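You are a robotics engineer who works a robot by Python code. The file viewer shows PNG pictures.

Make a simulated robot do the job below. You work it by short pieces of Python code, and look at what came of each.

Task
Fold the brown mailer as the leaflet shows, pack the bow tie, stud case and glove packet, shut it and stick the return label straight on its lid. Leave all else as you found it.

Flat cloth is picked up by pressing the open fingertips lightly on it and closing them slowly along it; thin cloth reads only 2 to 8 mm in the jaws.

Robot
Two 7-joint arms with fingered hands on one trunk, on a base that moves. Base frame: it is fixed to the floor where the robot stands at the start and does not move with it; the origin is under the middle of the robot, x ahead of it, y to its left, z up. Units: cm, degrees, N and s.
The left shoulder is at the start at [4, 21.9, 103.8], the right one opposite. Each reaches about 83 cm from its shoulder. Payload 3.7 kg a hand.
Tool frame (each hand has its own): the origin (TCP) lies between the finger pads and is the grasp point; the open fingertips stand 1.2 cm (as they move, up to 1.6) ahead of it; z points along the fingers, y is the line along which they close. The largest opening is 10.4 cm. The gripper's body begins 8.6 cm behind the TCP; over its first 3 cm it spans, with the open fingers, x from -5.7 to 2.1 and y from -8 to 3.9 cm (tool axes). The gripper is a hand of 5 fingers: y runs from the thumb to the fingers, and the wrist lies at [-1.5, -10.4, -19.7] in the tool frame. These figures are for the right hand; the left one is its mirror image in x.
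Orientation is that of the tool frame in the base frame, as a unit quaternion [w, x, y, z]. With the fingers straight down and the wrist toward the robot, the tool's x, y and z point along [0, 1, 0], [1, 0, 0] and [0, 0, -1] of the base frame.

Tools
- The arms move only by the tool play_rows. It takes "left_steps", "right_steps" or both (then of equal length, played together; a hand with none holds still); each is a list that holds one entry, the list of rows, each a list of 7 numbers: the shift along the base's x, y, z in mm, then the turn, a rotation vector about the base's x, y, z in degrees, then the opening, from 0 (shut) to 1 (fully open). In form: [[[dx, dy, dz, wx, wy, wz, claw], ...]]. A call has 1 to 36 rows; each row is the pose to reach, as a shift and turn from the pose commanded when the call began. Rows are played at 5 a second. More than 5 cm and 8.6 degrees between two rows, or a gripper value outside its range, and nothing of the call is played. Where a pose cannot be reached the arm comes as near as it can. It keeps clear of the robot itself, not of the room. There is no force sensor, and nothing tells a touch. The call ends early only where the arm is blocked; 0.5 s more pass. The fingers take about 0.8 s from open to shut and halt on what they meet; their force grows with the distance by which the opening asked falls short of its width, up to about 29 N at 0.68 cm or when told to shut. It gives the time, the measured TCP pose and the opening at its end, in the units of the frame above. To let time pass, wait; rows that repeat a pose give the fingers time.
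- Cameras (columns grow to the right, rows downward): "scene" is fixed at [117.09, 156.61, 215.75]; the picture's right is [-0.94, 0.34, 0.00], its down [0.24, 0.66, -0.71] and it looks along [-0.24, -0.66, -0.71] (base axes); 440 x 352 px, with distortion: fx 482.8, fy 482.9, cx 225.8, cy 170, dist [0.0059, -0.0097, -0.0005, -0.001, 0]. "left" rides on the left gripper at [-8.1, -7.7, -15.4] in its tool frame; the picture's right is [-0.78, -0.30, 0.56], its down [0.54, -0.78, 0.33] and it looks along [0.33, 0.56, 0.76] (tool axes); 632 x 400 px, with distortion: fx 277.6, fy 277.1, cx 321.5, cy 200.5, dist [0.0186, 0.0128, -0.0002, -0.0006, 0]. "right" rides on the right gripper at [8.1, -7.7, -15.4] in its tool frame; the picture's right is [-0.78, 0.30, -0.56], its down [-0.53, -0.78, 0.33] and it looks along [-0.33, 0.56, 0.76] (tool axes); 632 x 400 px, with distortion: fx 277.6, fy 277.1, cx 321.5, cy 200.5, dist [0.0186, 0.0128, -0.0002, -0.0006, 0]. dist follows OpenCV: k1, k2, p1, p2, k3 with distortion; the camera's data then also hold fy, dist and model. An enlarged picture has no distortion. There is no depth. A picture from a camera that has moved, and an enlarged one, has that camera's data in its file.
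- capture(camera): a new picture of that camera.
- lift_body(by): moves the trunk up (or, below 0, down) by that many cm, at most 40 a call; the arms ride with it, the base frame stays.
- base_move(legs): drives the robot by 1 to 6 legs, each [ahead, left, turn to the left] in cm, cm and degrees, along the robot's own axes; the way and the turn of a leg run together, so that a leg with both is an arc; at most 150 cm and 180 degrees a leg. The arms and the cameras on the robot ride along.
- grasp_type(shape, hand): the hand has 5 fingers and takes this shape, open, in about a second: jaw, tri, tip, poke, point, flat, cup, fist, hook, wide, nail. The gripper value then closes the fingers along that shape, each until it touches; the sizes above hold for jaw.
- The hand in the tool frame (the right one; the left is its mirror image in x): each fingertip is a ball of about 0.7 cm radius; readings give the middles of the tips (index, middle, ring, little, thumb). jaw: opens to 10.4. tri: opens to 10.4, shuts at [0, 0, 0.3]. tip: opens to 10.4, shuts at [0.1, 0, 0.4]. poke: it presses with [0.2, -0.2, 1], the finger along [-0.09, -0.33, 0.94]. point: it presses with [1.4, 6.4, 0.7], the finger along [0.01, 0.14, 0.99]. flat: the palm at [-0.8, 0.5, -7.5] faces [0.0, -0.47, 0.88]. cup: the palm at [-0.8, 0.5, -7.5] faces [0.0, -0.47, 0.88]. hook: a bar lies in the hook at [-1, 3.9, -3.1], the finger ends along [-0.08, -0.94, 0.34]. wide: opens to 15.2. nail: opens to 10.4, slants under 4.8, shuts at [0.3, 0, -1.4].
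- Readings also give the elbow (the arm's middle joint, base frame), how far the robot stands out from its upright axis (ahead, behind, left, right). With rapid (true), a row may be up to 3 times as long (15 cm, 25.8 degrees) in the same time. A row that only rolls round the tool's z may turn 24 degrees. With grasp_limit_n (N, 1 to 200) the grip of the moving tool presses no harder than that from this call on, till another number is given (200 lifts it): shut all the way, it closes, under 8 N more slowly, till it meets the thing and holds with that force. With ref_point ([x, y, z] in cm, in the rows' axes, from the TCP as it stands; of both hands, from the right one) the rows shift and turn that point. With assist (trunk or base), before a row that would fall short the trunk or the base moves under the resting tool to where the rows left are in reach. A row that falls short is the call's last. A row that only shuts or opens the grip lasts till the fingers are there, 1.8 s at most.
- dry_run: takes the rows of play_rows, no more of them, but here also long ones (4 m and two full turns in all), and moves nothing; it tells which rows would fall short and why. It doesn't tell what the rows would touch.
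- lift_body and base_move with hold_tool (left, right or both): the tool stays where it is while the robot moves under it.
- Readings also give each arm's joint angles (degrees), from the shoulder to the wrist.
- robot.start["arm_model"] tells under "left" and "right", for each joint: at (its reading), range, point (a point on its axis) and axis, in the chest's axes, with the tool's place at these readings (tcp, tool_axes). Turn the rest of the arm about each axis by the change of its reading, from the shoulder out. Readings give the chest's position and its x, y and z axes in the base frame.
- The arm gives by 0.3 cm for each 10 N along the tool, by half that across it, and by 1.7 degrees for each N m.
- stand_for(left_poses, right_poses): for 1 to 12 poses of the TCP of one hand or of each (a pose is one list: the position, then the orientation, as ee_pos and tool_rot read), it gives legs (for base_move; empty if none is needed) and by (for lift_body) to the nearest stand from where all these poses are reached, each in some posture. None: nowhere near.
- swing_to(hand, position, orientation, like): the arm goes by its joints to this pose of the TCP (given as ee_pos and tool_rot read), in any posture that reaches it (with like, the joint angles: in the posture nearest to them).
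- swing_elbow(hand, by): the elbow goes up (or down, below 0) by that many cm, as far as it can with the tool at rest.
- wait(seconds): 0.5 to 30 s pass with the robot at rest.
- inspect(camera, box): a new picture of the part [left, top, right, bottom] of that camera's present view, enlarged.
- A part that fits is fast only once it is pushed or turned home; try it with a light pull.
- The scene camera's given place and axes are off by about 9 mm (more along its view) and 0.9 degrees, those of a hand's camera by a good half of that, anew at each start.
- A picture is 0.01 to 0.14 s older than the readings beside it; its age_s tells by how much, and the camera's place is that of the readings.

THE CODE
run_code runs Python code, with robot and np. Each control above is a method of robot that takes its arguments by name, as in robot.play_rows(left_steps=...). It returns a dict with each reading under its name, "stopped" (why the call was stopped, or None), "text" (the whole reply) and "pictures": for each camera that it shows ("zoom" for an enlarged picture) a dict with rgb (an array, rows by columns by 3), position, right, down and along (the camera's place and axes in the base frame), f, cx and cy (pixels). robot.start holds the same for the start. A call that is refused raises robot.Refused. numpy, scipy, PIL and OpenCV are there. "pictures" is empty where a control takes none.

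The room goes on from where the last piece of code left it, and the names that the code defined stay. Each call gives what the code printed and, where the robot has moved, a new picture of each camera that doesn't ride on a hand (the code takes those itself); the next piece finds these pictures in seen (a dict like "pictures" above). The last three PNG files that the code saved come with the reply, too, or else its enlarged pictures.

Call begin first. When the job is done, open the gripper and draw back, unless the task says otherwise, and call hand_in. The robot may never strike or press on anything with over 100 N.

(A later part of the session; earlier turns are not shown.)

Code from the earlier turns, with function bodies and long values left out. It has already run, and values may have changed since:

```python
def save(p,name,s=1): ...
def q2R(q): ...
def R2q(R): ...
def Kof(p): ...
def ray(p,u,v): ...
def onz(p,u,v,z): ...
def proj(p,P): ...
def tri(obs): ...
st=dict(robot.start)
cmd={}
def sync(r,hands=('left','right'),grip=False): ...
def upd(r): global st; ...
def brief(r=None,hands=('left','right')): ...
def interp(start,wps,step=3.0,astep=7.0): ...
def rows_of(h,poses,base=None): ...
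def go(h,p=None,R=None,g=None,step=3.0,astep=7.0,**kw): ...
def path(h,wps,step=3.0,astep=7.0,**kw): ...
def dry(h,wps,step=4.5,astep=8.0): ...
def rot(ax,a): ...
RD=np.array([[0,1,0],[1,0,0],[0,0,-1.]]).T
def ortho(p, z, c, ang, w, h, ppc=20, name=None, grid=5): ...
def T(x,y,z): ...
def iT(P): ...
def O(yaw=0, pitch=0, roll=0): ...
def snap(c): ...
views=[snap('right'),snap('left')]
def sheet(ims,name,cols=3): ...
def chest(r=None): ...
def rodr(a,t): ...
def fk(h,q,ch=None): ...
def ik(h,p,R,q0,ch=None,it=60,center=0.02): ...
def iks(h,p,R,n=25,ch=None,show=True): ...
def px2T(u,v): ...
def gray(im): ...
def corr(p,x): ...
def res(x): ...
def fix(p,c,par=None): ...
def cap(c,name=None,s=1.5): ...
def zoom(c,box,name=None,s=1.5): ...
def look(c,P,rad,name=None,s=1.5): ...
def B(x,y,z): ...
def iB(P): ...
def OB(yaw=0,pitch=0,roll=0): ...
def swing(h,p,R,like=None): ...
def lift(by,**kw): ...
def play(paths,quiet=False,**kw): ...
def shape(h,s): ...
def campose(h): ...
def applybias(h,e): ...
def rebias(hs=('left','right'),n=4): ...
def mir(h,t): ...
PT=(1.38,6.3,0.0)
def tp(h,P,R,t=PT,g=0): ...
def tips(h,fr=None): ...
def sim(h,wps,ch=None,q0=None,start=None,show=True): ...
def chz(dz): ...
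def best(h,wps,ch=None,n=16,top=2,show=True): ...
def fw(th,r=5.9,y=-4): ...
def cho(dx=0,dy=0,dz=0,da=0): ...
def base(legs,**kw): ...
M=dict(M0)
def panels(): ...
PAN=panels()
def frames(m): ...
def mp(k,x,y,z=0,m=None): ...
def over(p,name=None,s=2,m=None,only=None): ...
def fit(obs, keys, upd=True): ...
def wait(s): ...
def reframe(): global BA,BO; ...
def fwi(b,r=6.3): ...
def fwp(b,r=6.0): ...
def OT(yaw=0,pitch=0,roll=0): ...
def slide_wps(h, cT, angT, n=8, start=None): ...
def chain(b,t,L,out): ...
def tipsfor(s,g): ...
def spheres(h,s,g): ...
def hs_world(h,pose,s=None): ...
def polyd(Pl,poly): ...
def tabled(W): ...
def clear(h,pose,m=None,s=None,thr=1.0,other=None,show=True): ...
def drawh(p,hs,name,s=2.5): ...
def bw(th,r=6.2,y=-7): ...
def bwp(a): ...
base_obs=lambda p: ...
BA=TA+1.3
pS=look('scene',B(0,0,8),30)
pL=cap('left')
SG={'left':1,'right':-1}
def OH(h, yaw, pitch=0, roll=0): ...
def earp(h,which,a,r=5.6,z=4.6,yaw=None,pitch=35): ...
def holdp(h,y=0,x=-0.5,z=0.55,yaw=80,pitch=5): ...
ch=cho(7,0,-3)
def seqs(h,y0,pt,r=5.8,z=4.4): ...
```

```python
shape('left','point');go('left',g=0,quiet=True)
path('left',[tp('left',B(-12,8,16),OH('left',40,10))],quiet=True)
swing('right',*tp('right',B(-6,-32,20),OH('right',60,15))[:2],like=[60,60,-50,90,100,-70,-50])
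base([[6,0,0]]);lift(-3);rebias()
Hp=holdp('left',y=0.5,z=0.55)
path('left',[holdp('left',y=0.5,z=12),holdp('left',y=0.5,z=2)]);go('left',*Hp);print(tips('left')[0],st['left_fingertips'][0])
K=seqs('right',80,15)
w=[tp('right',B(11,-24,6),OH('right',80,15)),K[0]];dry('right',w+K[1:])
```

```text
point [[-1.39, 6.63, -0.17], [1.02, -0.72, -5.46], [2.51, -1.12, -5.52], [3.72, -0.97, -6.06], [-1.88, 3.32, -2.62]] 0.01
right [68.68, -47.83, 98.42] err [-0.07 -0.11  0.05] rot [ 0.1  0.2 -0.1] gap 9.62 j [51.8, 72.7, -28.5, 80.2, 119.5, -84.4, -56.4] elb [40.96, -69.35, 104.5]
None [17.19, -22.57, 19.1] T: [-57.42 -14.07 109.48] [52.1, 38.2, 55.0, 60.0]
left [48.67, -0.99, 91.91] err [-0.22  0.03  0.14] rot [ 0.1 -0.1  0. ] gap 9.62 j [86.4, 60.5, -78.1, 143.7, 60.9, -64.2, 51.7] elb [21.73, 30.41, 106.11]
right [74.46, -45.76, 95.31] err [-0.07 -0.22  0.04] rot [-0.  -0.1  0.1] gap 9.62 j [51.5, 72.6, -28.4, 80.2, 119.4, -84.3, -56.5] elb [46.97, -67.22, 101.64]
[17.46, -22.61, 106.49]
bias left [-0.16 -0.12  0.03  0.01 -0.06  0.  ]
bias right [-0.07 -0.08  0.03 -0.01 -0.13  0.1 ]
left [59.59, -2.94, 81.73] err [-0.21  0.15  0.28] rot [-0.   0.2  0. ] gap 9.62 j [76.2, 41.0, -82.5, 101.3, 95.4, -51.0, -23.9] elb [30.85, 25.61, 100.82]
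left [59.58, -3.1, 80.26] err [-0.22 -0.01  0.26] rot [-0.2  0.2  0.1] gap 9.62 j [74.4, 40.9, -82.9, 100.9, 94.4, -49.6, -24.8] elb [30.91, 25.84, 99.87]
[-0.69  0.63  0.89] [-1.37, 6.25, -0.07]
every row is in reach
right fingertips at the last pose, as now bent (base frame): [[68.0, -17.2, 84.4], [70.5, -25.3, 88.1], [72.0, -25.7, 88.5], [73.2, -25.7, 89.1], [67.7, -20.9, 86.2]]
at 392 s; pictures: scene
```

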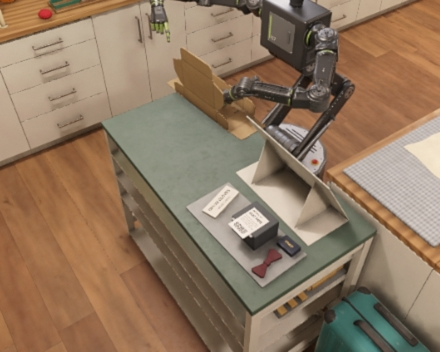

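```python
go('left',cmd['left'][0]-np.array([0,0,0.35]));print(tips('left')[0],st['left_fingertips'][0])
path('right',w);print(tips('right')[0],iB(K[0][0]+K[0][1]@np.array(PT)))
def earK(h,a,r=5.8,z=4.4): return earp(h,'K',a,r,z,np.interp(a,[-25,110],[80,70]),15)
def earF(h,a,r=5.8,z=4.4): return earp(h,'F',a,r,z,np.interp(a,[-25,110],[45,80]),25)
path('right',[earK('right',a) for a in range(-15,86,10)],step=1,astep=4)
pR=cap('right');over(pR,'r.png',1.5,dict(M,eKR=92));over(cap('left'),'l.png',1.5,dict(M,eKR=92));
```

```text
left [59.64, -3.11, 80.08] err [-0.16 -0.02  0.43] rot [-0.6 -0.1 -0.1] gap 0.0 j [73.9, 41.0, -82.7, 100.6, 94.7, -49.2, -25.6] elb [30.74, 25.21, 99.66]
[-0.65  0.53  0.75] [-1.37, 6.32, -0.06]
right [80.46, -27.32, 82.87] err [-0.02 -0.13  0.1 ] rot [-0.   0.2 -0.2] gap 9.62 j [63.4, 36.5, -41.4, 51.1, 104.1, -87.5, -76.3] elb [56.8, -51.12, 96.04]
[ 10.08 -16.9    4.49] [ 10.15 -16.76   4.4 ]
right [70.16, -26.11, 82.83] err [-0.1  -0.11  0.06] rot [ 0.2 -0.   0.1] gap 9.62 j [44.6, 52.7, -38.0, 93.9, 103.8, -68.2, -51.0] elb [50.8, -60.21, 93.2]
at 400 s; pictures: scene, r.png, l.png
```

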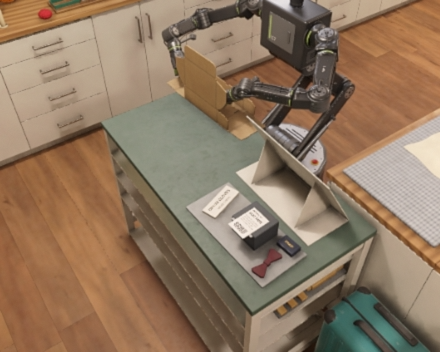

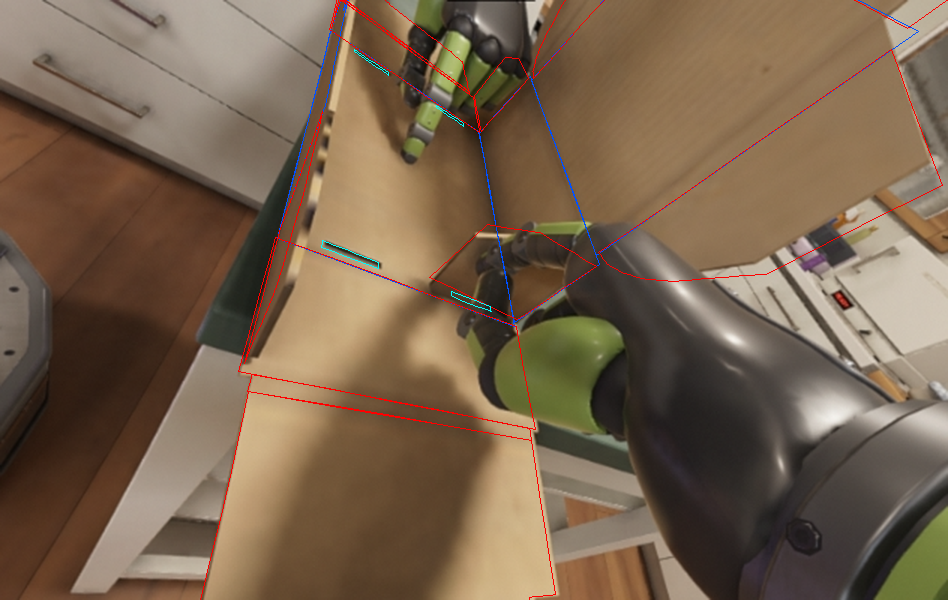

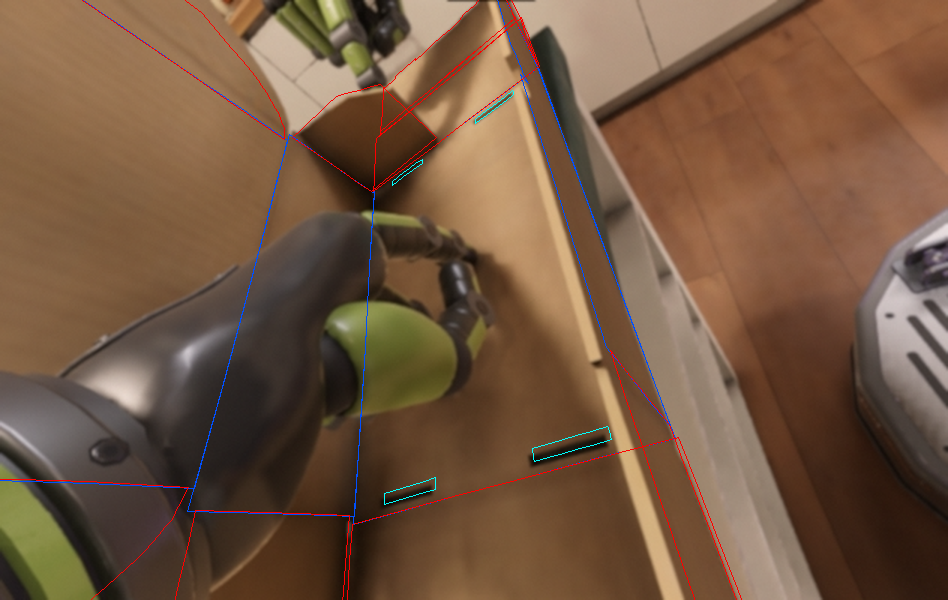

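```python
path('right',[earK('right',a) for a in (95,105,112)],step=1,astep=4);p1=cap('left');wait(5)
path('right',[earK('right',a) for a in (100,85,70,55)],step=1,astep=4,quiet=True)
M['F']=88;M['K']=89
p2=cap('left');p3=cap('right')
sheet([over(p1,None,1.5,dict(M,eKR=120))[:400,200:748],over(p2,None,1.5,dict(M,eKR=90))[:400,200:748],over(p3,None,1.5,dict(M,eKR=90))[:400,200:748]],'a.png')
```

```text
right [69.61, -23.52, 82.86] err [ 0.13 -0.11  0.09] rot [ 0.2 -0.1 -0.2] gap 0.02 j [45.3, 50.6, -39.6, 96.7, 99.3, -65.3, -44.8] elb [51.44, -59.32, 92.75]
at 408 s; pictures: scene, a.png
```

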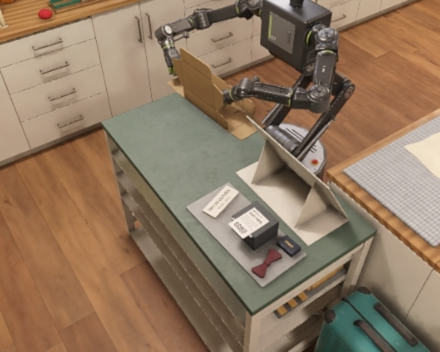

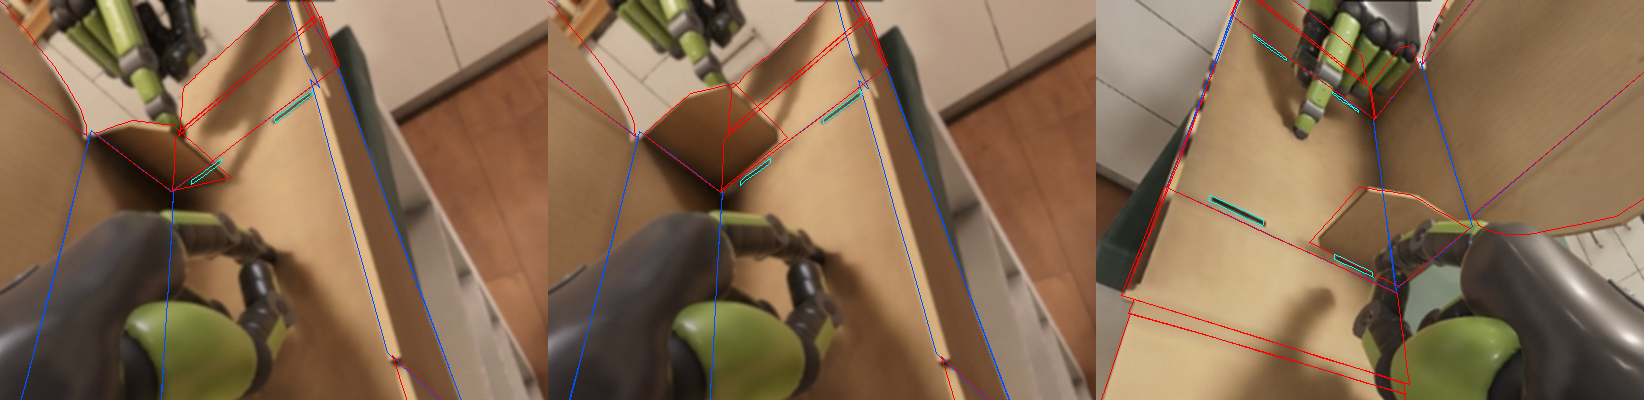

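```python
path('right',[earK('right',a) for a in (70,85,100,110,115)],step=1,astep=4,quiet=True);wait(5)
path('right',[earK('right',a) for a in (100,85,70)],step=1,astep=4,quiet=True)
M['eKR']=90
w=[tp('right',B(0,-19,6),OH('right',70,15)),tp('right',B(-2,-22,9),OH('right',60,20)),tp('right',B(-11,-21,9),OH('right',45,25)),earF('right',-25)]
for p in interp(cmd['right'],w,3,20): clear('right',p,thr=0.8,show=False) and clear('right',p,thr=0.8)
path('right',w)
path('right',[earF('right',a) for a in list(range(-15,106,10))+[115]],step=1,astep=4);p1=cap('left');wait(6)
path('right',[earF('right',a) for a in (100,85,70,55)],step=1,astep=4,quiet=True)
M['eFR']=90
p2=cap('left');p3=cap('right')
sheet([over(p1,None,1.5,dict(M,eFR=120))[:400,200:748],over(p2,None,1.5)[:400,200:748],over(p3,None,1.5)[:400,200:748]],'a.png')
```

```text
right [57.9, -34.48, 81.63] err [-0.05  0.05 -0.11] rot [ 0.  -0.1  0.1] gap 9.62 j [44.5, 99.1, -76.0, 133.7, 148.5, -6.6, -79.9] elb [36.96, -72.62, 109.08]
right [65.8, -24.04, 81.77] err [-0.09  0.1   0.03] rot [ 0.2  0.1 -0. ] gap 0.0 j [60.0, 61.9, -70.5, 96.2, 134.3, -51.7, -74.3] elb [51.2, -62.77, 98.58]
at 435 s; pictures: scene, a.png
```

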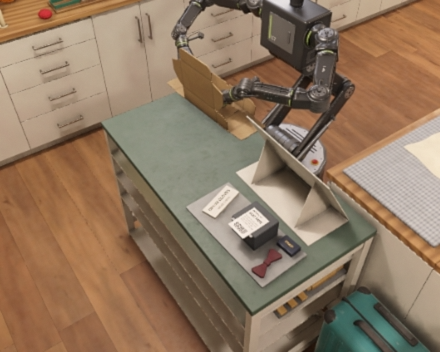

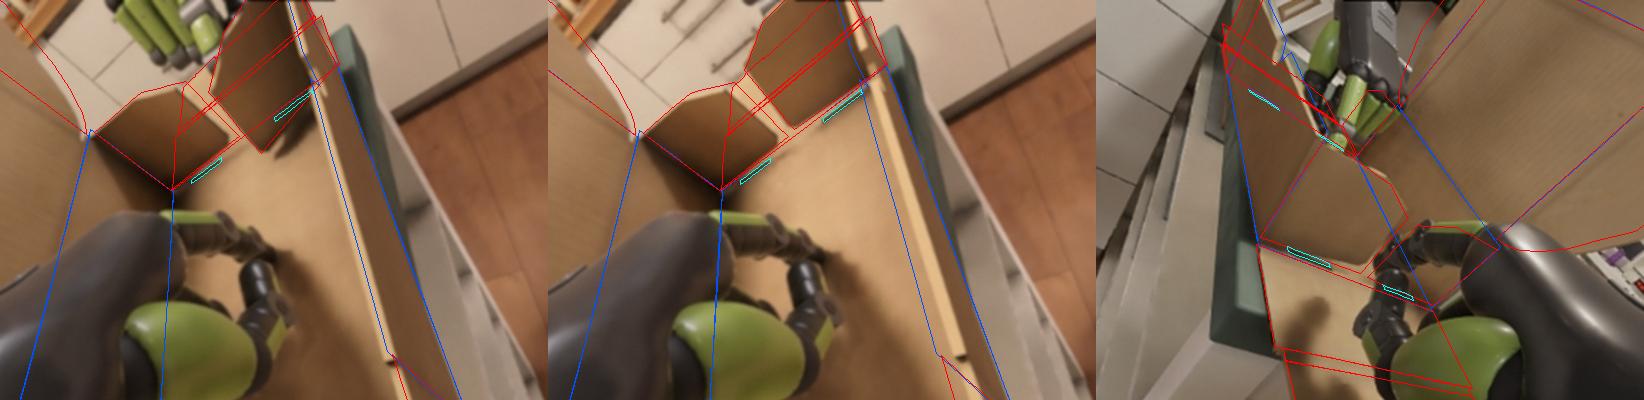

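```python
M.update(F=86,K=87)
def chk(h,wps,m=None,thr=0.6,oth=True,s=None):
    o='left' if h=='right' else 'right';bad=0
    for i,p in enumerate(interp(cmd[h],wps,2,12)):
        c=clear(h,p,m,s,thr,other=(tuple(cmd[o]),) if oth else None,show=False)
        if c: print(i,np.round(iB(p[0]),1),c[:4]);bad+=1
    return bad
def press(h,pose,d=0.3,exp=1.0):
    # lower the index onto the base; correct by the measured tip height
    up=lambda z:(pose[0]+np.array([0,0,z]),pose[1],pose[2])
    go(h,*up(1.2),quiet=True);e=[]
    e=np.array(st[h+'_ee_pos'])[2]-cmd[h][0][2]
    go(h,*up(-e*0.7),quiet=True);print('press',h,'e0 %.2f'%e,'now %.2f'%(st[h+'_ee_pos'][2]-cmd[h][0][2]),tips(h)[0])
wl=[holdp('left',y=0.5,z=12),tp('left',B(-3,22,14),OH('left',70,15))]
chk('left',wl);path('left',wl)
wr=[tp('right',B(-5,-18,13),OH('right',75,15)),holdp('right',y=1.5,z=13),holdp('right',y=1.5,z=2)]
chk('right',wr);path('right',wr);press('right',holdp('right',y=1.5,z=0.5))
wl=[tp('left',B(0,25,8),OH('left',80,15)),tp('left',B(11,24,6),OH('left',80,15)),earK('left',-25)]
chk('left',wl);dry('left',wl+[earK('left',a) for a in (20,60,115)]);print(sim('left',wl))
```

```text
left [48.55, 15.71, 92.34] err [-0.31  0.21 -0.03] rot [-0.2  0.3 -0.1] gap 0.01 j [72.5, 80.3, -66.2, 109.4, 125.6, -58.4, -47.8] elb [10.67, 31.17, 105.5]
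right [63.78, -14.26, 81.43] err [-0.26 -0.11 -0.02] rot [-0.2 -0.  -0.2] gap 9.59 j [73.2, 43.1, -78.6, 98.8, 99.9, -55.0, -34.2] elb [57.18, -53.55, 99.58]
press right e0 0.07 now 0.28 [-0.86  1.43  0.86]
every row is in reach
left fingertips at the last pose, as now bent (base frame): [[61.4, 0.0, 84.4], [57.8, 7.7, 88.1], [58.7, 9.0, 88.6], [59.5, 9.9, 89.0], [58.6, 2.6, 86.2]]
[ 62.  69. -60.  89. 128. -70. -69.] e 0.0 m 36 elb [-46.  38. 101.] wr [-17.  34. 103.]
[ 66.  44. -50.  54. 113. -84. -75.] e 0.0 m 31 elb [-35.  31.  98.] wr [ -6.  34. 101.]
[ 60.  41. -47.  66. 107. -76. -66.] e 0.0 m 39 elb [-35.  30.  95.] wr [-6. 27. 99.]
(np.float64(3.195894717645847e-14), np.float64(31.473372305147706), array([ 59.77,  41.07, -46.83,  66.06, 107.24, -76.28, -66.  ]))
at 443 s; pictures: scene
```

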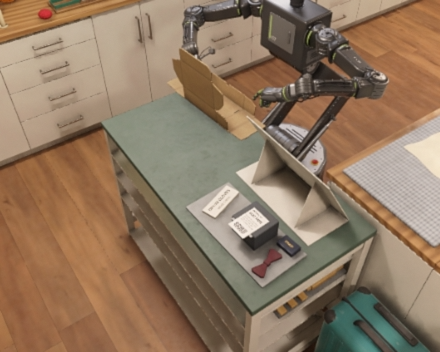

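```python
Ls=fix(robot.start['pictures']['scene'],'scene')
v1=fix(views[1],'left')
pS=look('scene',T(-5,29,95),30,'a.png',2.5)
print(iT(tri([(v1,375/1.5,136/1.5),(Ls,247.3,117.3)])[0]),tri([(v1,375/1.5,136/1.5),(Ls,247.3,117.3)])[1],iT(onz(v1,567/1.5,350/1.5,80)),iT(onz(v1,510/1.5,238/1.5,80)))
def leafd(W):
    L=iT(W);a=np.array([-14.,80]);b=np.array([1.,107.5]);e=b-a
    w=L[:,[0,2]]-a;t=np.clip(w@e/(e@e),0,1);d=np.linalg.norm(w-t[:,None]*e,axis=1)
    return np.hypot(d,np.maximum(np.maximum(28.6-L[:,1],L[:,1]-73),0))
def armchk(h,wps,m=None,s=None,q0=None,start=None,ch=None):
    q=np.array(q0 if q0 is not None else st[h+'_joint angles'],float);best_=(99,);bb=(99,);Fr=frames(m or M)
    for i,p in enumerate(interp(start or cmd[h],wps,3,15)):
        q,e,P=ik(h,p[0],p[1],q,ch,it=14,center=0.1);W,r,N=hs_world(h,p,s)
        A=np.array([P[5]+(P[3]-P[5])*u for u in np.linspace(0,1,7)]);W=np.r_[W,A];r=np.r_[r,np.full(7,4.8)];N=N+['arm%d'%k for k in range(7)]
        d=leafd(W)-r;j=d.argmin()
        if d[j]<best_[0]: best_=(round(float(d[j]),1),N[j],i)
        for k,(R,t) in Fr.items():
            d=polyd((A-t)@R,PAN[k][3])-4.8
            if d.min()<bb[0]: bb=(round(float(d.min()),1),k,i)
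    print('leaflet',best_,'arm-box',bb)
def earK(h,a,r=5.8,z=4.4): return earp(h,'K',a,r,z,np.interp(a,[-25,110],[65,70]),np.interp(a,[-25,110],[5,15]))
wl=[tp('left',B(0,21,7),OH('left',65,5)),tp('left',B(7,21,4.4),OH('left',65,5)),tp('left',B(10,20,4.4),OH('left',65,5)),earK('left',-22)]
chk('left',wl);armchk('left',wl+[earK('left',a) for a in (20,60,115)])
for a in (-10,0,30,60,90,115): clear('left',earK('left',a),dict(M,eKL=max(0,a+8)),thr=0.8)
```

```text
[  1.36  29.23 105.98] [0.15, 0.15] [-13.55  29.    80.  ] [ 5.37 29.16 80.  ]
leaflet (3.4, 'wrist', 7) arm-box (12.0, 'dL', 15)
    [(0.0, 'eKL', 'idx2'), (0.1, 'eKL', 'idxTIP')]
    [(-0.2, 'eKL', 'idx2'), (-0.1, 'eKL', 'idxTIP')]
    [(-0.2, 'eKL', 'idx2'), (-0.1, 'eKL', 'idxTIP')]
    [(-0.1, 'eKL', 'idx2'), (-0.0, 'eKL', 'idxTIP')]
    [(0.0, 'eKL', 'idx2'), (-0.0, 'eKL', 'idxTIP')]
    [(0.0, 'eKL', 'idxTIP'), (0.1, 'eKL', 'idx2')]
at 443 s; pictures: a.png
```

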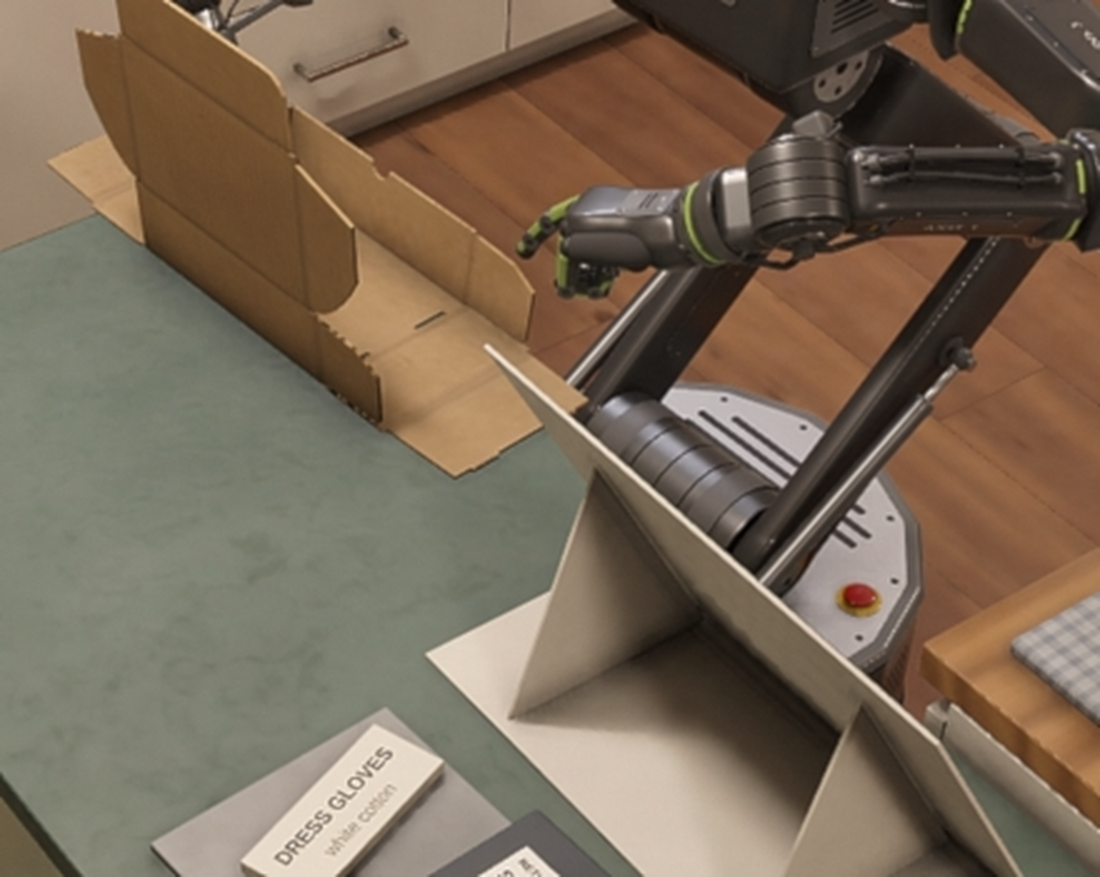

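```python
def earK(h,a,r=5.8,z=4.4): return earp(h,'K',a,r,z,np.interp(a,[-25,110],[56,70]),np.interp(a,[-25,110],[5,15]))
wl=[tp('left',B(0,21,7),OH('left',56,5)),tp('left',B(7,20.8,4.4),OH('left',56,5)),tp('left',B(10,20,4.4),OH('left',56,5)),earK('left',-22)]
if not chk('left',wl):
    armchk('left',wl+[earK('left',a) for a in (20,60,115)])
    path('left',wl,step=2)
    path('left',[earK('left',a) for a in list(range(-15,106,10))+[116]],step=1,astep=4);p1=cap('right');wait(8)
    path('left',[earK('left',a) for a in (100,85,70)],step=1,astep=4,quiet=True)
    M['eKL']=90
    w=[tp('left',B(0,19,6),OH('left',70,15)),tp('left',B(-2,22,9),OH('left',60,20)),tp('left',B(-11,21,9),OH('left',45,25)),earF('left',-25)]
    if not chk('left',w):
        path('left',w)
        path('left',[earF('left',a) for a in list(range(-15,106,10))+[115]],step=1,astep=4);wait(6)
        path('left',[earF('left',a) for a in (100,85,70,55)],step=1,astep=4,quiet=True)
        M['eFL']=90
    over(cap('right'),'r.png',1.5);over(look('scene',B(0,6,4),15),'a.png',2.5)
```

```text
leaflet (5.2, 'flange', 7) arm-box (12.0, 'dL', 15)
left [61.15, 14.53, 83.81] err [-0.19 -0.05 -0.02] rot [-0.1 -0.   0.3] gap 0.01 j [75.3, 56.7, -76.5, 93.9, 97.5, -51.8, -23.1] elb [23.46, 29.76, 101.94]
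left [58.63, 5.3, 82.79] err [-0.03  0.02  0.02] rot [ 0.1  0.1 -0.1] gap 9.62 j [68.0, 56.6, -74.7, 104.3, 103.3, -42.9, -33.5] elb [22.53, 29.76, 100.13]
>> ['left hand out of reach, approached as far as the arm can: row 9 (row 9: joint 4 at its end (1 is at the shoulder); short by 2.1 cm and 0.0 degrees)']
left [40.3, 10.02, 86.34] err [-2.06  3.89  4.6 ] rot [-0.   0.  -0.3] gap 9.62 j [45.7, 107.2, -71.3, 143.8, 99.8, -4.6, -23.4] elb [-0.6, 27.05, 112.03]
Traceback (most recent call last):
  File "code57", line 12, in <module>
    path('left',w)
    ~~~~^^^^^^^^^^
  File "code3", line 49, in path
    return play({h:interp(cmd[h],wps,step,astep)},**kw)
  File "code14", line 18, in play
    brief(r,tuple(paths)); sync(r,tuple(paths)); raise RuntimeError('fell short or stopped')
                                                 ^^^^^^^^^^^^^^^^^^^^^^^^^^^^^^^^^^^^^^^^^^^
RuntimeError: fell short or stopped
at 463 s; pictures: scene
```

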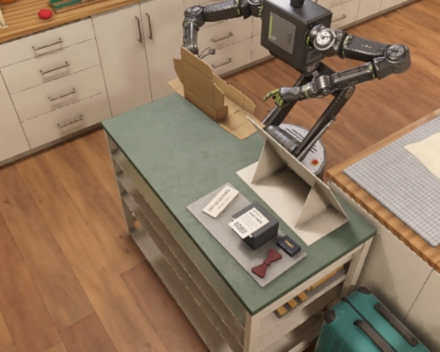

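```python
def earF(h,a,r=5.8,z=4.4): return earp(h,'F',a,r,z,np.interp(a,[-25,110],[70,80]),15)
go('left',*tp('left',B(-10.5,21,10),OH('left',70,15)));rebias('left',2)
w=[earF('left',-25)];arc=[earF('left',a) for a in list(range(-15,106,10))+[115]]
chk('left',w);armchk('left',w+arc);r=dry('left',w+arc)
if 'every row' in r['text']:
    path('left',w)
    path('left',arc,step=1,astep=4);wait(6)
    path('left',[earF('left',a) for a in (100,85,70,55)],step=1,astep=4,quiet=True)
    M['eFL']=90
over(cap('right'),'r.png',1.5);over(look('scene',B(0,6,4),15),'a.png',2.5);over(cap('left'),'l.png',1.5);
```

```text
left [42.2, 11.97, 88.49] err [-0.02  0.09  0.12] rot [-0.2 -0.3  0. ] gap 9.62 j [64.9, 92.5, -69.1, 125.6, 127.1, -46.2, -51.9] elb [4.41, 29.95, 106.88]
bias left [-0.12  0.05 -0.05 -0.3  -0.27  0.08]
leaflet (10.4, 'wrist', 12) arm-box (13.2, 'dL', 16)
every row is in reach
left fingertips at the last pose, as now bent (base frame): [[56.9, -1.9, 84.5], [54.8, 6.3, 88.1], [55.8, 7.5, 88.6], [56.8, 8.2, 89.0], [54.6, 1.2, 86.1]]
left [44.01, 8.01, 82.88] err [-0.05 -0.03  0.11] rot [0.2 0.3 0.1] gap 9.62 j [59.3, 84.2, -73.2, 127.8, 111.7, -36.5, -42.6] elb [8.22, 30.67, 104.19]
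left [55.13, 3.94, 82.62] err [ 0.11 -0.09 -0.15] rot [0.  0.3 0.2] gap 0.02 j [66.9, 58.4, -74.0, 106.7, 111.2, -47.5, -44.5] elb [21.57, 29.48, 99.89]
at 481 s; pictures: scene, r.png, a.png, l.png
```

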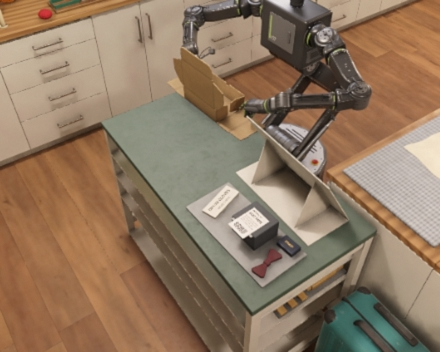

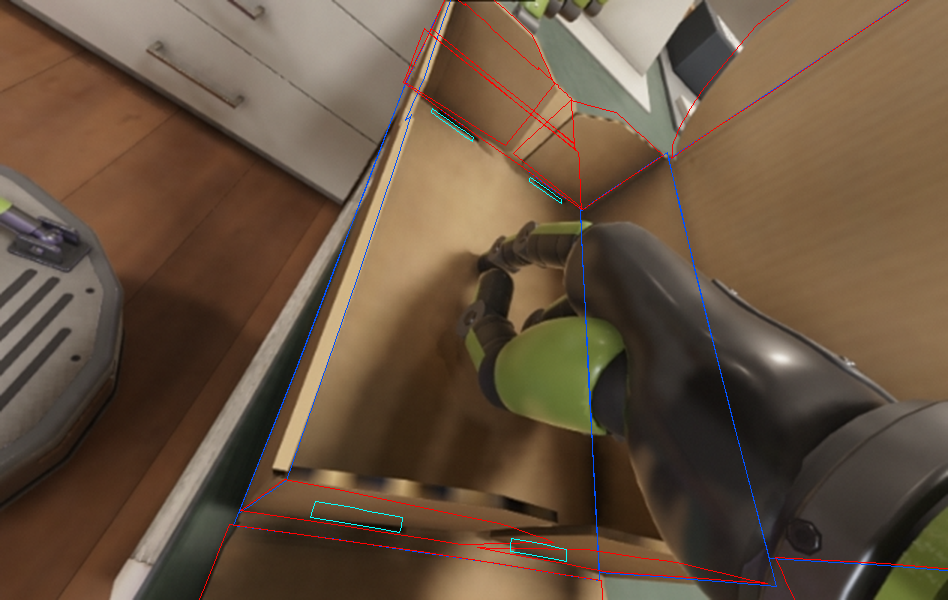

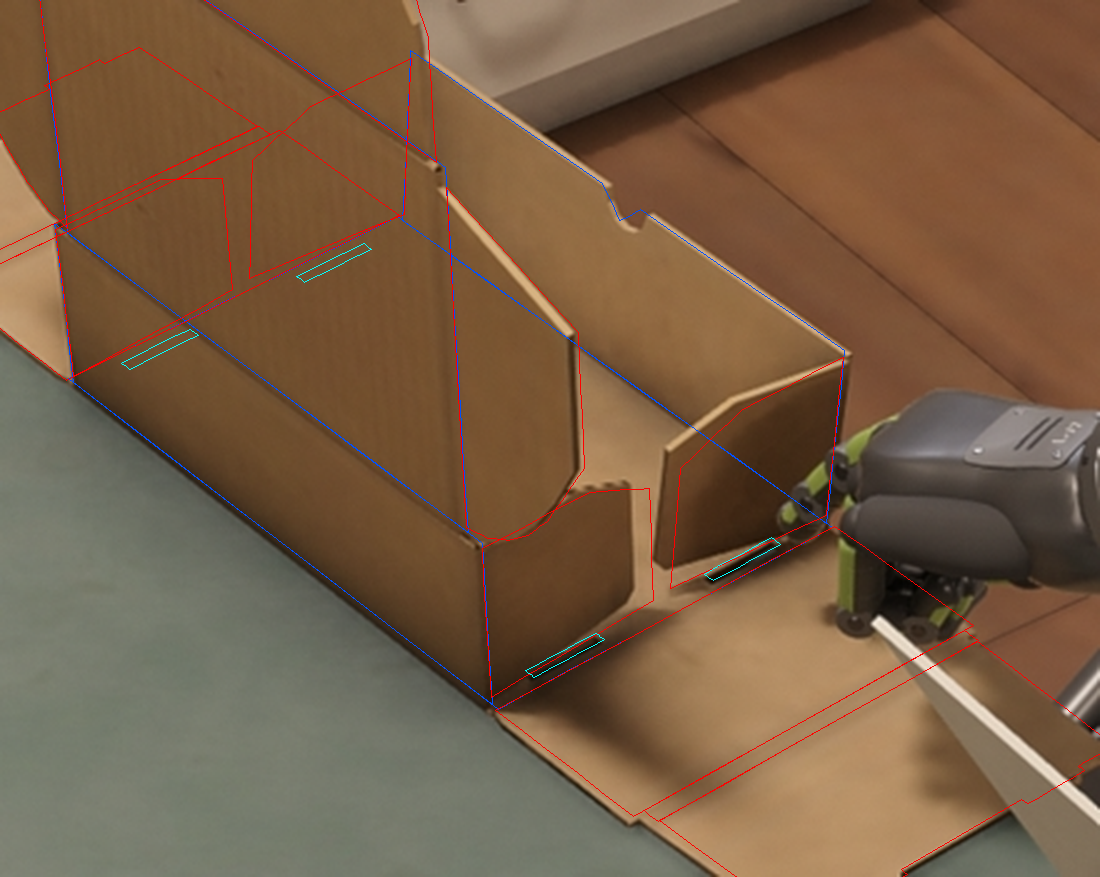

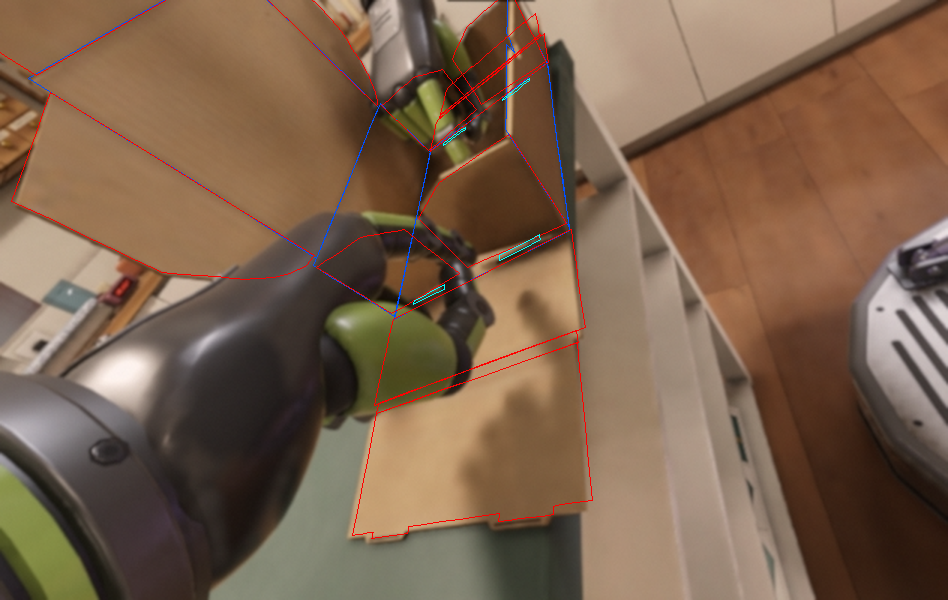

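```python
M.update(F=85,K=87,eFL=97,eKL=98,eFR=92,eKR=88)
def U(h,u,z,x=0): return B(x,SG[h]*(11.85-u),z)
def sidep(h,a,r=6.2,x=None,yaw=None,pitch=None):
    t=np.radians(a)
    x=np.interp(a,[-5,25,70],[-6.6,-6.0,-3]) if x is None else x
    yaw=np.interp(a,[0,82],[45,70]) if yaw is None else yaw
    pitch=np.interp(a,[0,82],[62,45]) if pitch is None else pitch
    return tp(h,U(h,-r*np.cos(t),0.2+r*np.sin(t),x),OH(h,yaw,pitch))
for h in ('right','left'):
    n=h[0].upper()
    for a in (-25,-8,10,30,50,70,82):
        print(h,a,end='');clear(h,sidep(h,a),dict(M,**{'s'+n:max(0,a+8)}),'point',thr=0.7)
    for ch in (None,cho(-6,0,0),cho(-10,0,0)):
        w=[sidep(h,a) for a in (-25,10,50,82)];best(h,w,ch,top=2);print()
```

```text
right -25    [(0.4, 'sR', 'idx1'), (0.4, 'table', 'idxTIP'), (0.6, 'iR', 'idx1'), (0.6, 'pR', 'idx1')]
right -8    [(-0.8, 'sR', 'idx2'), (-0.7, 'pR', 'idx2'), (-0.2, 'iR', 'idx2'), (0.1, 'sR', 'idxTIP'), (0.4, 'pR', 'idxTIP')]
right 10    [(-0.9, 'pR', 'idx2'), (-0.8, 'iR', 'idx2'), (-0.6, 'sR', 'idx2'), (0.1, 'sR', 'idxTIP'), (0.4, 'pR', 'idxTIP')]
right 30    [(-0.4, 'iR', 'idx2'), (-0.4, 'pR', 'idx2'), (-0.2, 'sR', 'idx2'), (0.1, 'sR', 'idxTIP'), (0.5, 'pR', 'idxTIP')]
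right 50    [(0.0, 'sR', 'idxTIP'), (0.1, 'pR', 'idx2'), (0.1, 'sR', 'idx2'), (0.2, 'iR', 'idx2'), (0.5, 'pR', 'idxTIP')]
right 70    [(0.0, 'sR', 'idxTIP'), (0.3, 'pR', 'idx2'), (0.3, 'sR', 'idx2'), (0.5, 'pR', 'idxTIP'), (0.6, 'iR', 'idx2')]
right 82    [(0.0, 'sR', 'idxTIP'), (0.4, 'pR', 'idx2'), (0.4, 'pR', 'idxTIP'), (0.4, 'sR', 'idx2'), (0.5, 'eFR', 'idxTIP')]
  score 44 [-18.  28.   7.  94. -42.  55.  70.] -> [ 14.  55. -21.  97. -45.  55.  97.] elb [-57. -51.  79.]
  score 44 [ 35.  69. -94.  94.  51.  60.   3.] -> [ 56.  71. -81.  97.  -3.  45.  67.] elb [-42. -64.  96.]

  score 54 [ -6.  34.  -5.  85. -32.  51.  65.] -> [ 32.  52. -35.  83. -41.  58.  94.] elb [-57. -54.  80.]
  score 48 [ 45.  63. -99.  85.  53.  59.   9.] -> [ 64.  62. -87.  83.  -2.  49.  69.] elb [-44. -62.  95.]

  score 55 [  4.  38. -15.  77. -24.  49.  60.] -> [ 43.  48. -45.  72. -37.  60.  90.] elb [-56. -55.  81.]
  score 43 [  3.  20.   9.  77. -57.  61.  78.] -> [ 35.  39. -23.  72. -56.  68.  99.] elb [-57. -47.  77.]

left -25    [(-0.0, 'table', 'idxTIP'), (0.4, 'sL', 'idx1'), (0.6, 'iL', 'idx1'), (0.6, 'pL', 'idx1')]
left -8    [(-0.8, 'sL', 'idx2'), (-0.7, 'pL', 'idx2'), (-0.2, 'iL', 'idx2'), (0.0, 'table', 'idxTIP'), (0.1, 'sL', 'idxTIP'), (0.4, 'pL', 'idxTIP')]
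left 10    [(-0.9, 'pL', 'idx2'), (-0.8, 'iL', 'idx2'), (-0.6, 'sL', 'idx2'), (0.1, 'sL', 'idxTIP'), (0.4, 'pL', 'idxTIP'), (0.4, 'table', 'lit1')]
left 30    [(-0.4, 'iL', 'idx2'), (-0.4, 'pL', 'idx2'), (-0.2, 'sL', 'idx2'), (0.1, 'sL', 'idxTIP'), (0.4, 'table', 'lit2'), (0.5, 'pL', 'idxTIP')]
left 50    [(0.0, 'sL', 'idxTIP'), (0.1, 'pL', 'idx2'), (0.1, 'sL', 'idx2'), (0.2, 'iL', 'idx2'), (0.5, 'pL', 'idxTIP')]
left 70    [(0.0, 'sL', 'idxTIP'), (0.3, 'pL', 'idx2'), (0.3, 'sL', 'idx2'), (0.5, 'pL', 'idxTIP'), (0.6, 'iL', 'idx2')]
left 82    [(0.0, 'sL', 'idxTIP'), (0.4, 'pL', 'idx2'), (0.4, 'pL', 'idxTIP'), (0.4, 'sL', 'idx2')]
  score 34 [-23.  21.   5. 102. -46.  47.  68.] -> [ 12.  55. -24. 107. -49.  42. 102.] elb [-66.  19.  79.]
  score 26 [-19.   3.  21. 102. 112. -64. -99.] -> [  5.  28.   4. 107. 101. -69. -62.] elb [-64.  10.  76.]

  score 43 [-11.  26.  -3.  94. -41.  43.  67.] -> [ 27.  51. -35.  94. -46.  45. 100.] elb [-66.  21.  78.]
  score 16 [ -3.  -7.  32.  94.  95. -75. -94.] -> [ 17.  24.   1.  94.  98. -72. -65.] elb [-61.   5.  75.]

  score 51 [ -3.  29.  -9.  87. -35.  40.  63.] -> [ 37.  48. -43.  84. -42.  47.  96.] elb [-66.  22.  79.]
  score 20 [  2.  -3.  27.  87.  97. -70. -95.] -> [ 25.  23.  -1.  84.  98. -73. -68.] elb [-62.   7.  75.]
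at 481 s; pictures: none, as the robot has not moved
```

```python
def sideL(a): return sidep('left',a,x=np.interp(a,[-3,8,25,70],[-7.15,-6.6,-5.8,-3]))
w=[tp('left',B(-6,19,10),OH('left',70,20)),tp('left',B(-13,20,6),OH('left',65,45)),tp('left',B(-11,18,-2.4),OH('left',50,62)),sideL(-25)]
arc=[sideL(a) for a in range(-15,86,10)]
chk('left',w,thr=0.3);armchk('left',w+arc);r=dry('left',w+arc);sim('left',w+arc[::3])
```

```text
leaflet (9.2, 'wrist', 23) arm-box (9.2, 'iL', 23)
every row is in reach
left fingertips at the last pose, as now bent (base frame): [[55.2, 1.0, 86.3], [51.2, 9.3, 85.5], [51.9, 10.8, 85.7], [52.6, 11.8, 86.0], [52.2, 3.9, 85.9]]
[ 55.  83. -60. 118. 127. -44. -54.] e 0.0 m 26 elb [-53.  40. 104.] wr [-27.  27. 103.]
[  67.   93. -107.  117.  163.  -41. -138.] e 13.5 m 1 elb [-58.  40. 106.] wr [-36.  31.  88.]
[ -28.   40.   -7.  104.  163.  -44. -134.] e 0.0 m 1 elb [-67.  27.  84.] wr [-40.  24.  72.]
[ -23.   19.    7.  103.  131.  -49. -110.] e 0.0 m 33 elb [-66.  18.  78.] wr [-38.  22.  72.]
[ -22.   12.   14.  105.  121.  -55. -102.] e 0.0 m 35 elb [-66.  14.  77.] wr [-38.  22.  73.]
[-19.  15.  16. 110. 113. -57. -88.] e 0.0 m 34 elb [-64.  16.  77.] wr [-36.  24.  78.]
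[ -9.  22.  13. 111. 106. -62. -73.] e 0.0 m 33 elb [-59.  20.  77.] wr [-31.  25.  83.]
[  3.  28.   5. 108. 102. -67. -64.] e 0.0 m 36 elb [-53.  23.  79.] wr [-25.  25.  88.]
at 481 s; pictures: scene
```

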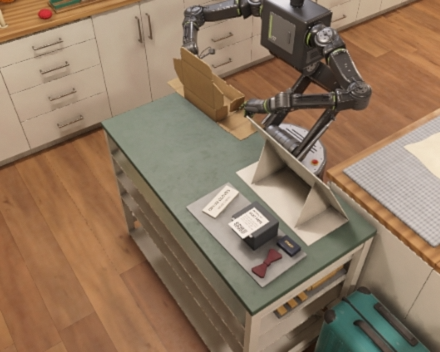

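```python
path('left',w[:1])
def elbow(h,by):
    r=robot.swing_elbow(hand=h,by=by);upd(r);brief(r,(h,))
elbow('left',-14)
path('left',w[1:3]);rebias('left',2);print(tips('left')[0])
path('left',w[3:],step=1);print(tips('left')[0])
path('left',arc[:4],step=0.7,astep=3);brief(hands=('right',))
over(look('scene',B(0,12,4),17),'a.png',2.5,dict(M,sL=27));over(cap('left'),'l.png',1.5,dict(M,sL=27));
```

```text
left [47.13, 11.65, 88.09] err [-0.11  0.15  0.24] rot [-0.   0.2  0.1] gap 0.03 j [62.1, 83.9, -67.2, 118.6, 127.3, -43.6, -53.1] elb [8.67, 30.72, 104.75]
left [47.13, 11.67, 88.06] err [-0.11  0.17  0.21] rot [0.  0.4 0.2] gap 0.03 j [13.4, 60.1, -1.3, 118.6, 104.2, -69.4, -38.5] elb [10.54, 27.34, 91.87]
left [44.05, 5.75, 72.05] err [ 0.19 -0.29  0.01] rot [-0.1  0.2 -0.2] gap 0.03 j [-24.8, 10.6, 17.3, 104.4, 120.0, -63.7, -101.9] elb [1.28, 1.94, 77.53]
bias left [ 0.19 -0.15  0.08 -0.09  0.22 -0.16]
[-10.89  17.8   -2.2 ]
left [47.55, 6.92, 71.99] err [ 0.13  0.17 -0.03] rot [0.1 0.2 0.1] gap 0.03 j [-22.2, 13.1, 12.2, 103.0, 122.7, -53.7, -104.9] elb [2.36, 3.47, 77.36]
[-6.97 17.58 -2.36]
left [47.75, 7.98, 76.44] err [-0.3   0.27  0.03] rot [ 0.2 -0.1  0.4] gap 9.63 j [-21.0, 21.4, 12.1, 110.3, 119.8, -50.5, -92.1] elb [1.8, 7.9, 78.34]
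right [64.03, -14.03, 80.21] err [-0.01  0.12  0.31] rot [ 0.6  0.1 -0.4] gap 9.61 j [72.4, 42.8, -79.8, 97.6, 100.3, -53.0, -35.8] elb [57.38, -53.12, 99.17]
at 492 s; pictures: scene, a.png, l.png
```

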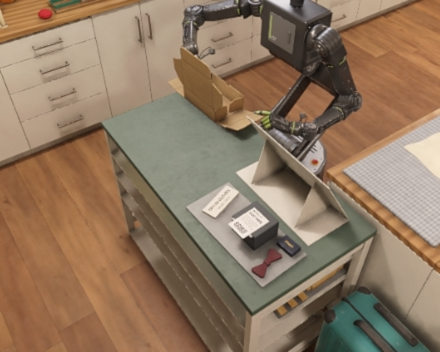

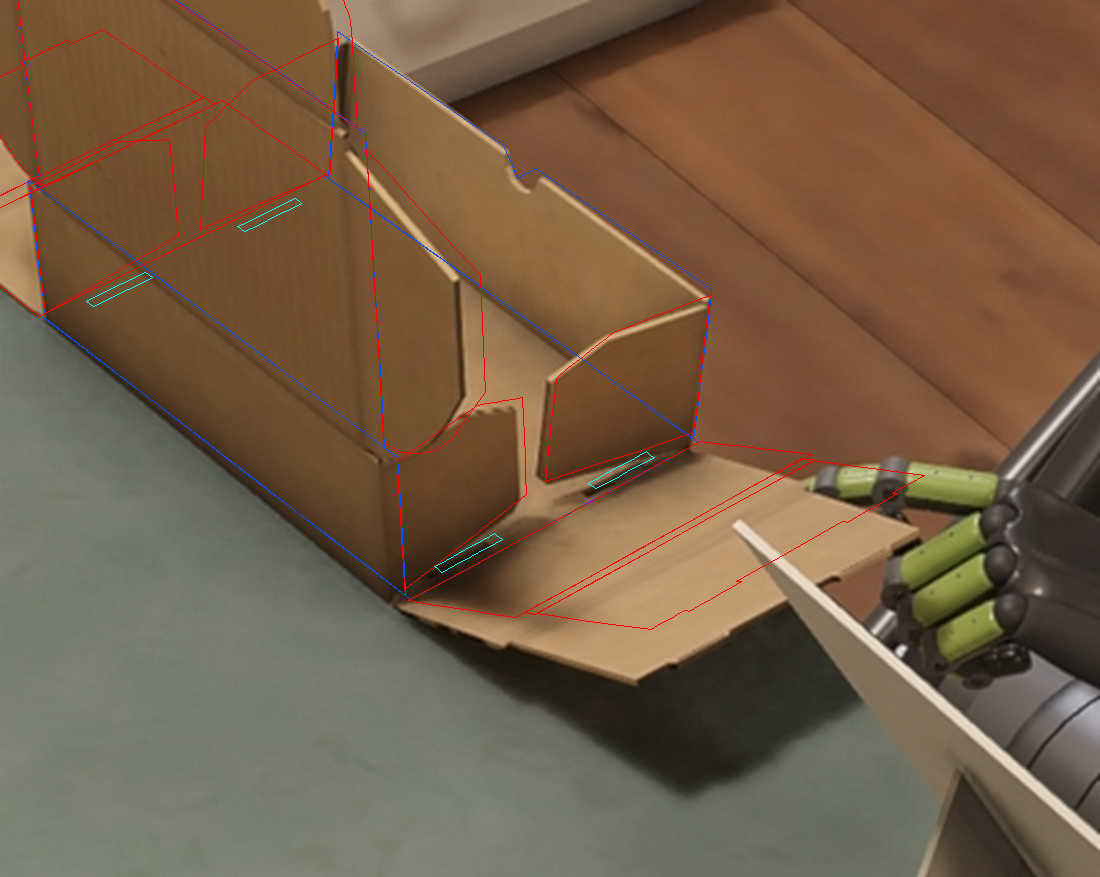

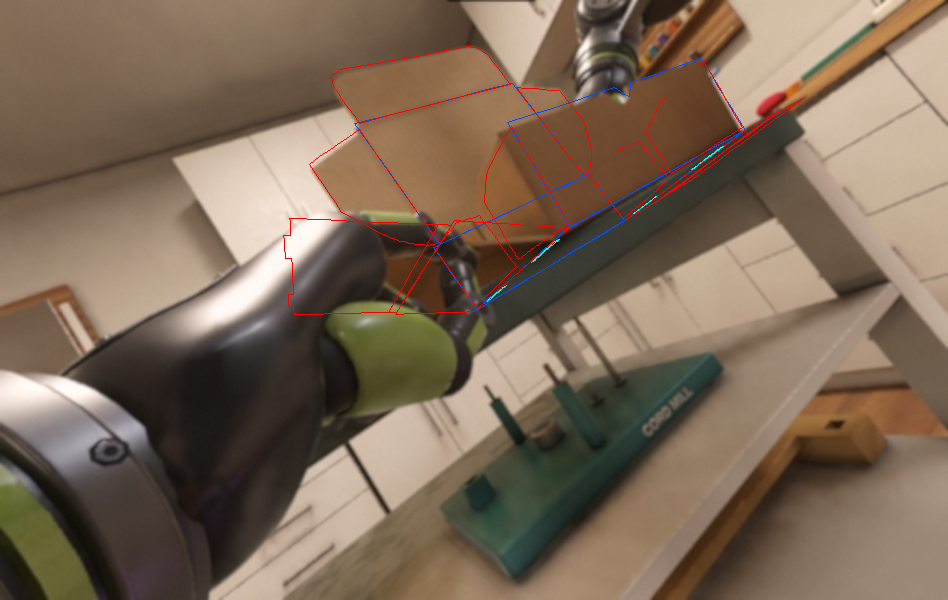

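```python
pS=look('scene',B(0,12,4),17)
fit([(pS,2.5,388,460,'K',14.6,11.55),(pS,2.5,708,302,'F',-14.7,11.55),(pS,2.5,636,682,'iL',6.95,26.5),(pS,2.5,918,528,'iL',-6.95,26.5),(pS,2.5,457,281,'dL',26.5,17),(pS,2.5,27,185,'K',14.6,-11.55),(pS,2.5,696,450,'base',-7.65,11.85),(pS,2.5,395,603,'base',7.65,11.85),(pS,2.5,537,182,'F',-14.7,1)],['x','y','yaw','K','F','sL'])
print(tips('left'),st['left_fingertips'][0])
look('scene',B(-6,17,2),5,'a.png',2);look('left',B(-6,17,2),5,'l.png',1.5);
```

```text
{'x': 0.28, 'y': 0.16, 'yaw': -1.77, 'K': 86.76, 'F': 85.22, 'sL': 20.8} res [-5.  3. -2. -1.  3. -3.  2.  2.  2.  3.  2. -5. -1.  3. -0.  4. -1. -6.]
[[ -6.56  18.32   1.6 ]
 [-10.26  26.15  -1.25]
 [ -9.52  27.72  -1.22]
 [ -8.79  28.68  -1.  ]
 [ -9.45  20.91   0.36]] [-1.38, 6.02, -0.03]
at 492 s; pictures: a.png, l.png
```

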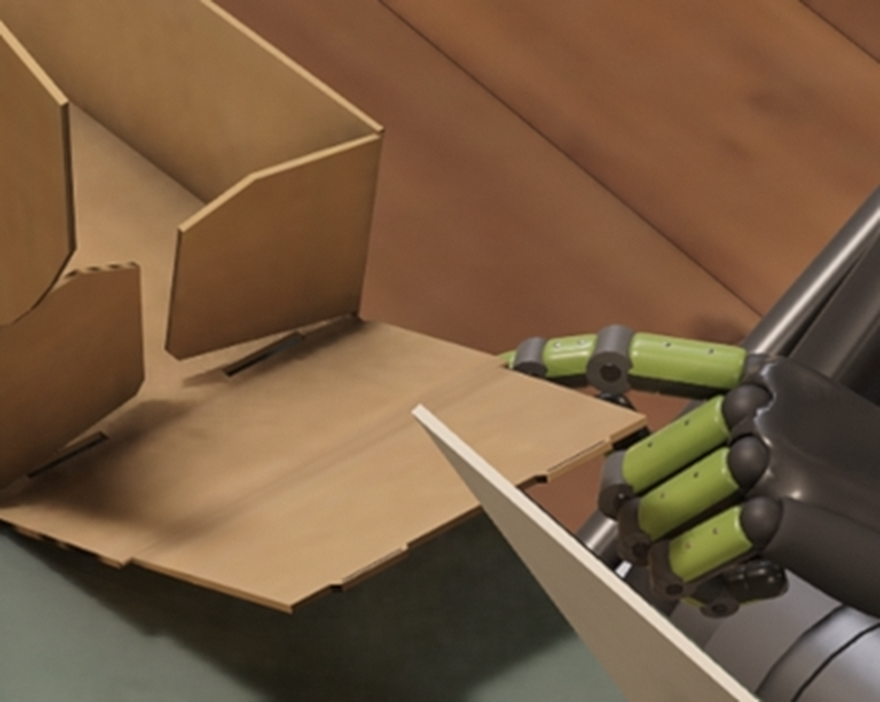

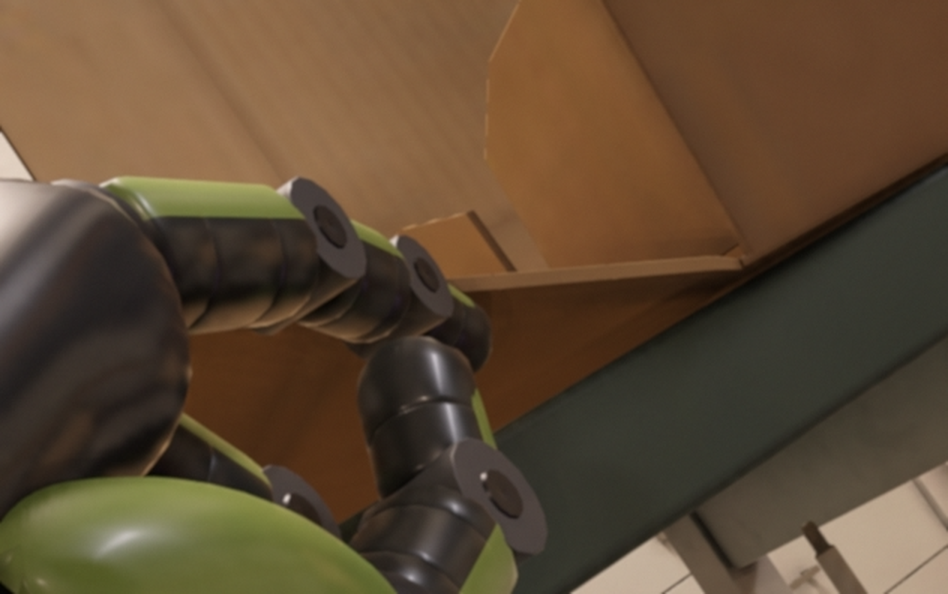

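```python
reframe()
go('right',cmd['right'][0]-np.array([0,0,0.25]),quiet=True)
def sideL(a): return sidep('left',a,r=6.0,x=np.interp(a,[15,35,70],[-6.5,-6.0,-3.5]),yaw=np.interp(a,[15,40,82],[50,62,70]),pitch=np.interp(a,[15,35,82],[72,72,48]))
arc=[sideL(a) for a in (16,25,35,45,55,65,75)]
for a in (25,45,65): clear('left',sideL(a),dict(M,sL=a+8),thr=0.5)
armchk('left',arc);r=dry('left',arc)
path('left',arc[:4],step=0.7,astep=3);brief(hands=('right',))
over(look('scene',B(0,12,4),17),'a.png',2.5,dict(M,sL=52));
```

```text
B at T [-10.53 -12.03  80.  ] ang 5.203899893085694
    [(-0.9, 'table', 'ring1'), (-0.1, 'iL', 'idx2'), (-0.1, 'pL', 'idx2'), (-0.0, 'sL', 'idx2'), (0.0, 'sL', 'idxTIP')]
    [(-0.8, 'table', 'mid2'), (0.0, 'sL', 'idxTIP'), (0.2, 'sL', 'idx2'), (0.3, 'pL', 'idx2'), (0.5, 'iL', 'idx2')]
    [(0.0, 'sL', 'idxTIP'), (0.3, 'sL', 'idx2'), (0.4, 'pL', 'idx2'), (0.4, 'table', 'flange')]
leaflet (7.1, 'wrist', 6) arm-box (8.6, 'iL', 6)
every row is in reach
left fingertips at the last pose, as now bent (base frame): [[54.8, 2.4, 85.9], [50.8, 10.6, 84.0], [51.5, 12.1, 84.1], [52.2, 13.1, 84.4], [51.7, 5.3, 85.0]]
>> ['stopped in row 11 (left hand): the arm was blocked; the commanded pose is now the measured one']
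left [48.75, 7.54, 76.84] err [-2.82  0.6  -1.81] rot [-4.6 -5.2  9.5] gap 0.01 j [-12.7, 15.5, 12.3, 95.0, 132.3, -67.2, -104.0] elb [6.67, 5.84, 76.46]
STOPPED stopped in row 11 (left hand): the arm was blocked; the commanded pose is now the measured one
Traceback (most recent call last):
  File "code63", line 8, in <module>
    path('left',arc[:4],step=0.7,astep=3);brief(hands=('right',))
    ~~~~^^^^^^^^^^^^^^^^^^^^^^^^^^^^^^^^^
  File "code3", line 49, in path
    return play({h:interp(cmd[h],wps,step,astep)},**kw)
  File "code14", line 18, in play
    brief(r,tuple(paths)); sync(r,tuple(paths)); raise RuntimeError('fell short or stopped')
                                                 ^^^^^^^^^^^^^^^^^^^^^^^^^^^^^^^^^^^^^^^^^^^
RuntimeError: fell short or stopped
at 496 s; pictures: scene
```

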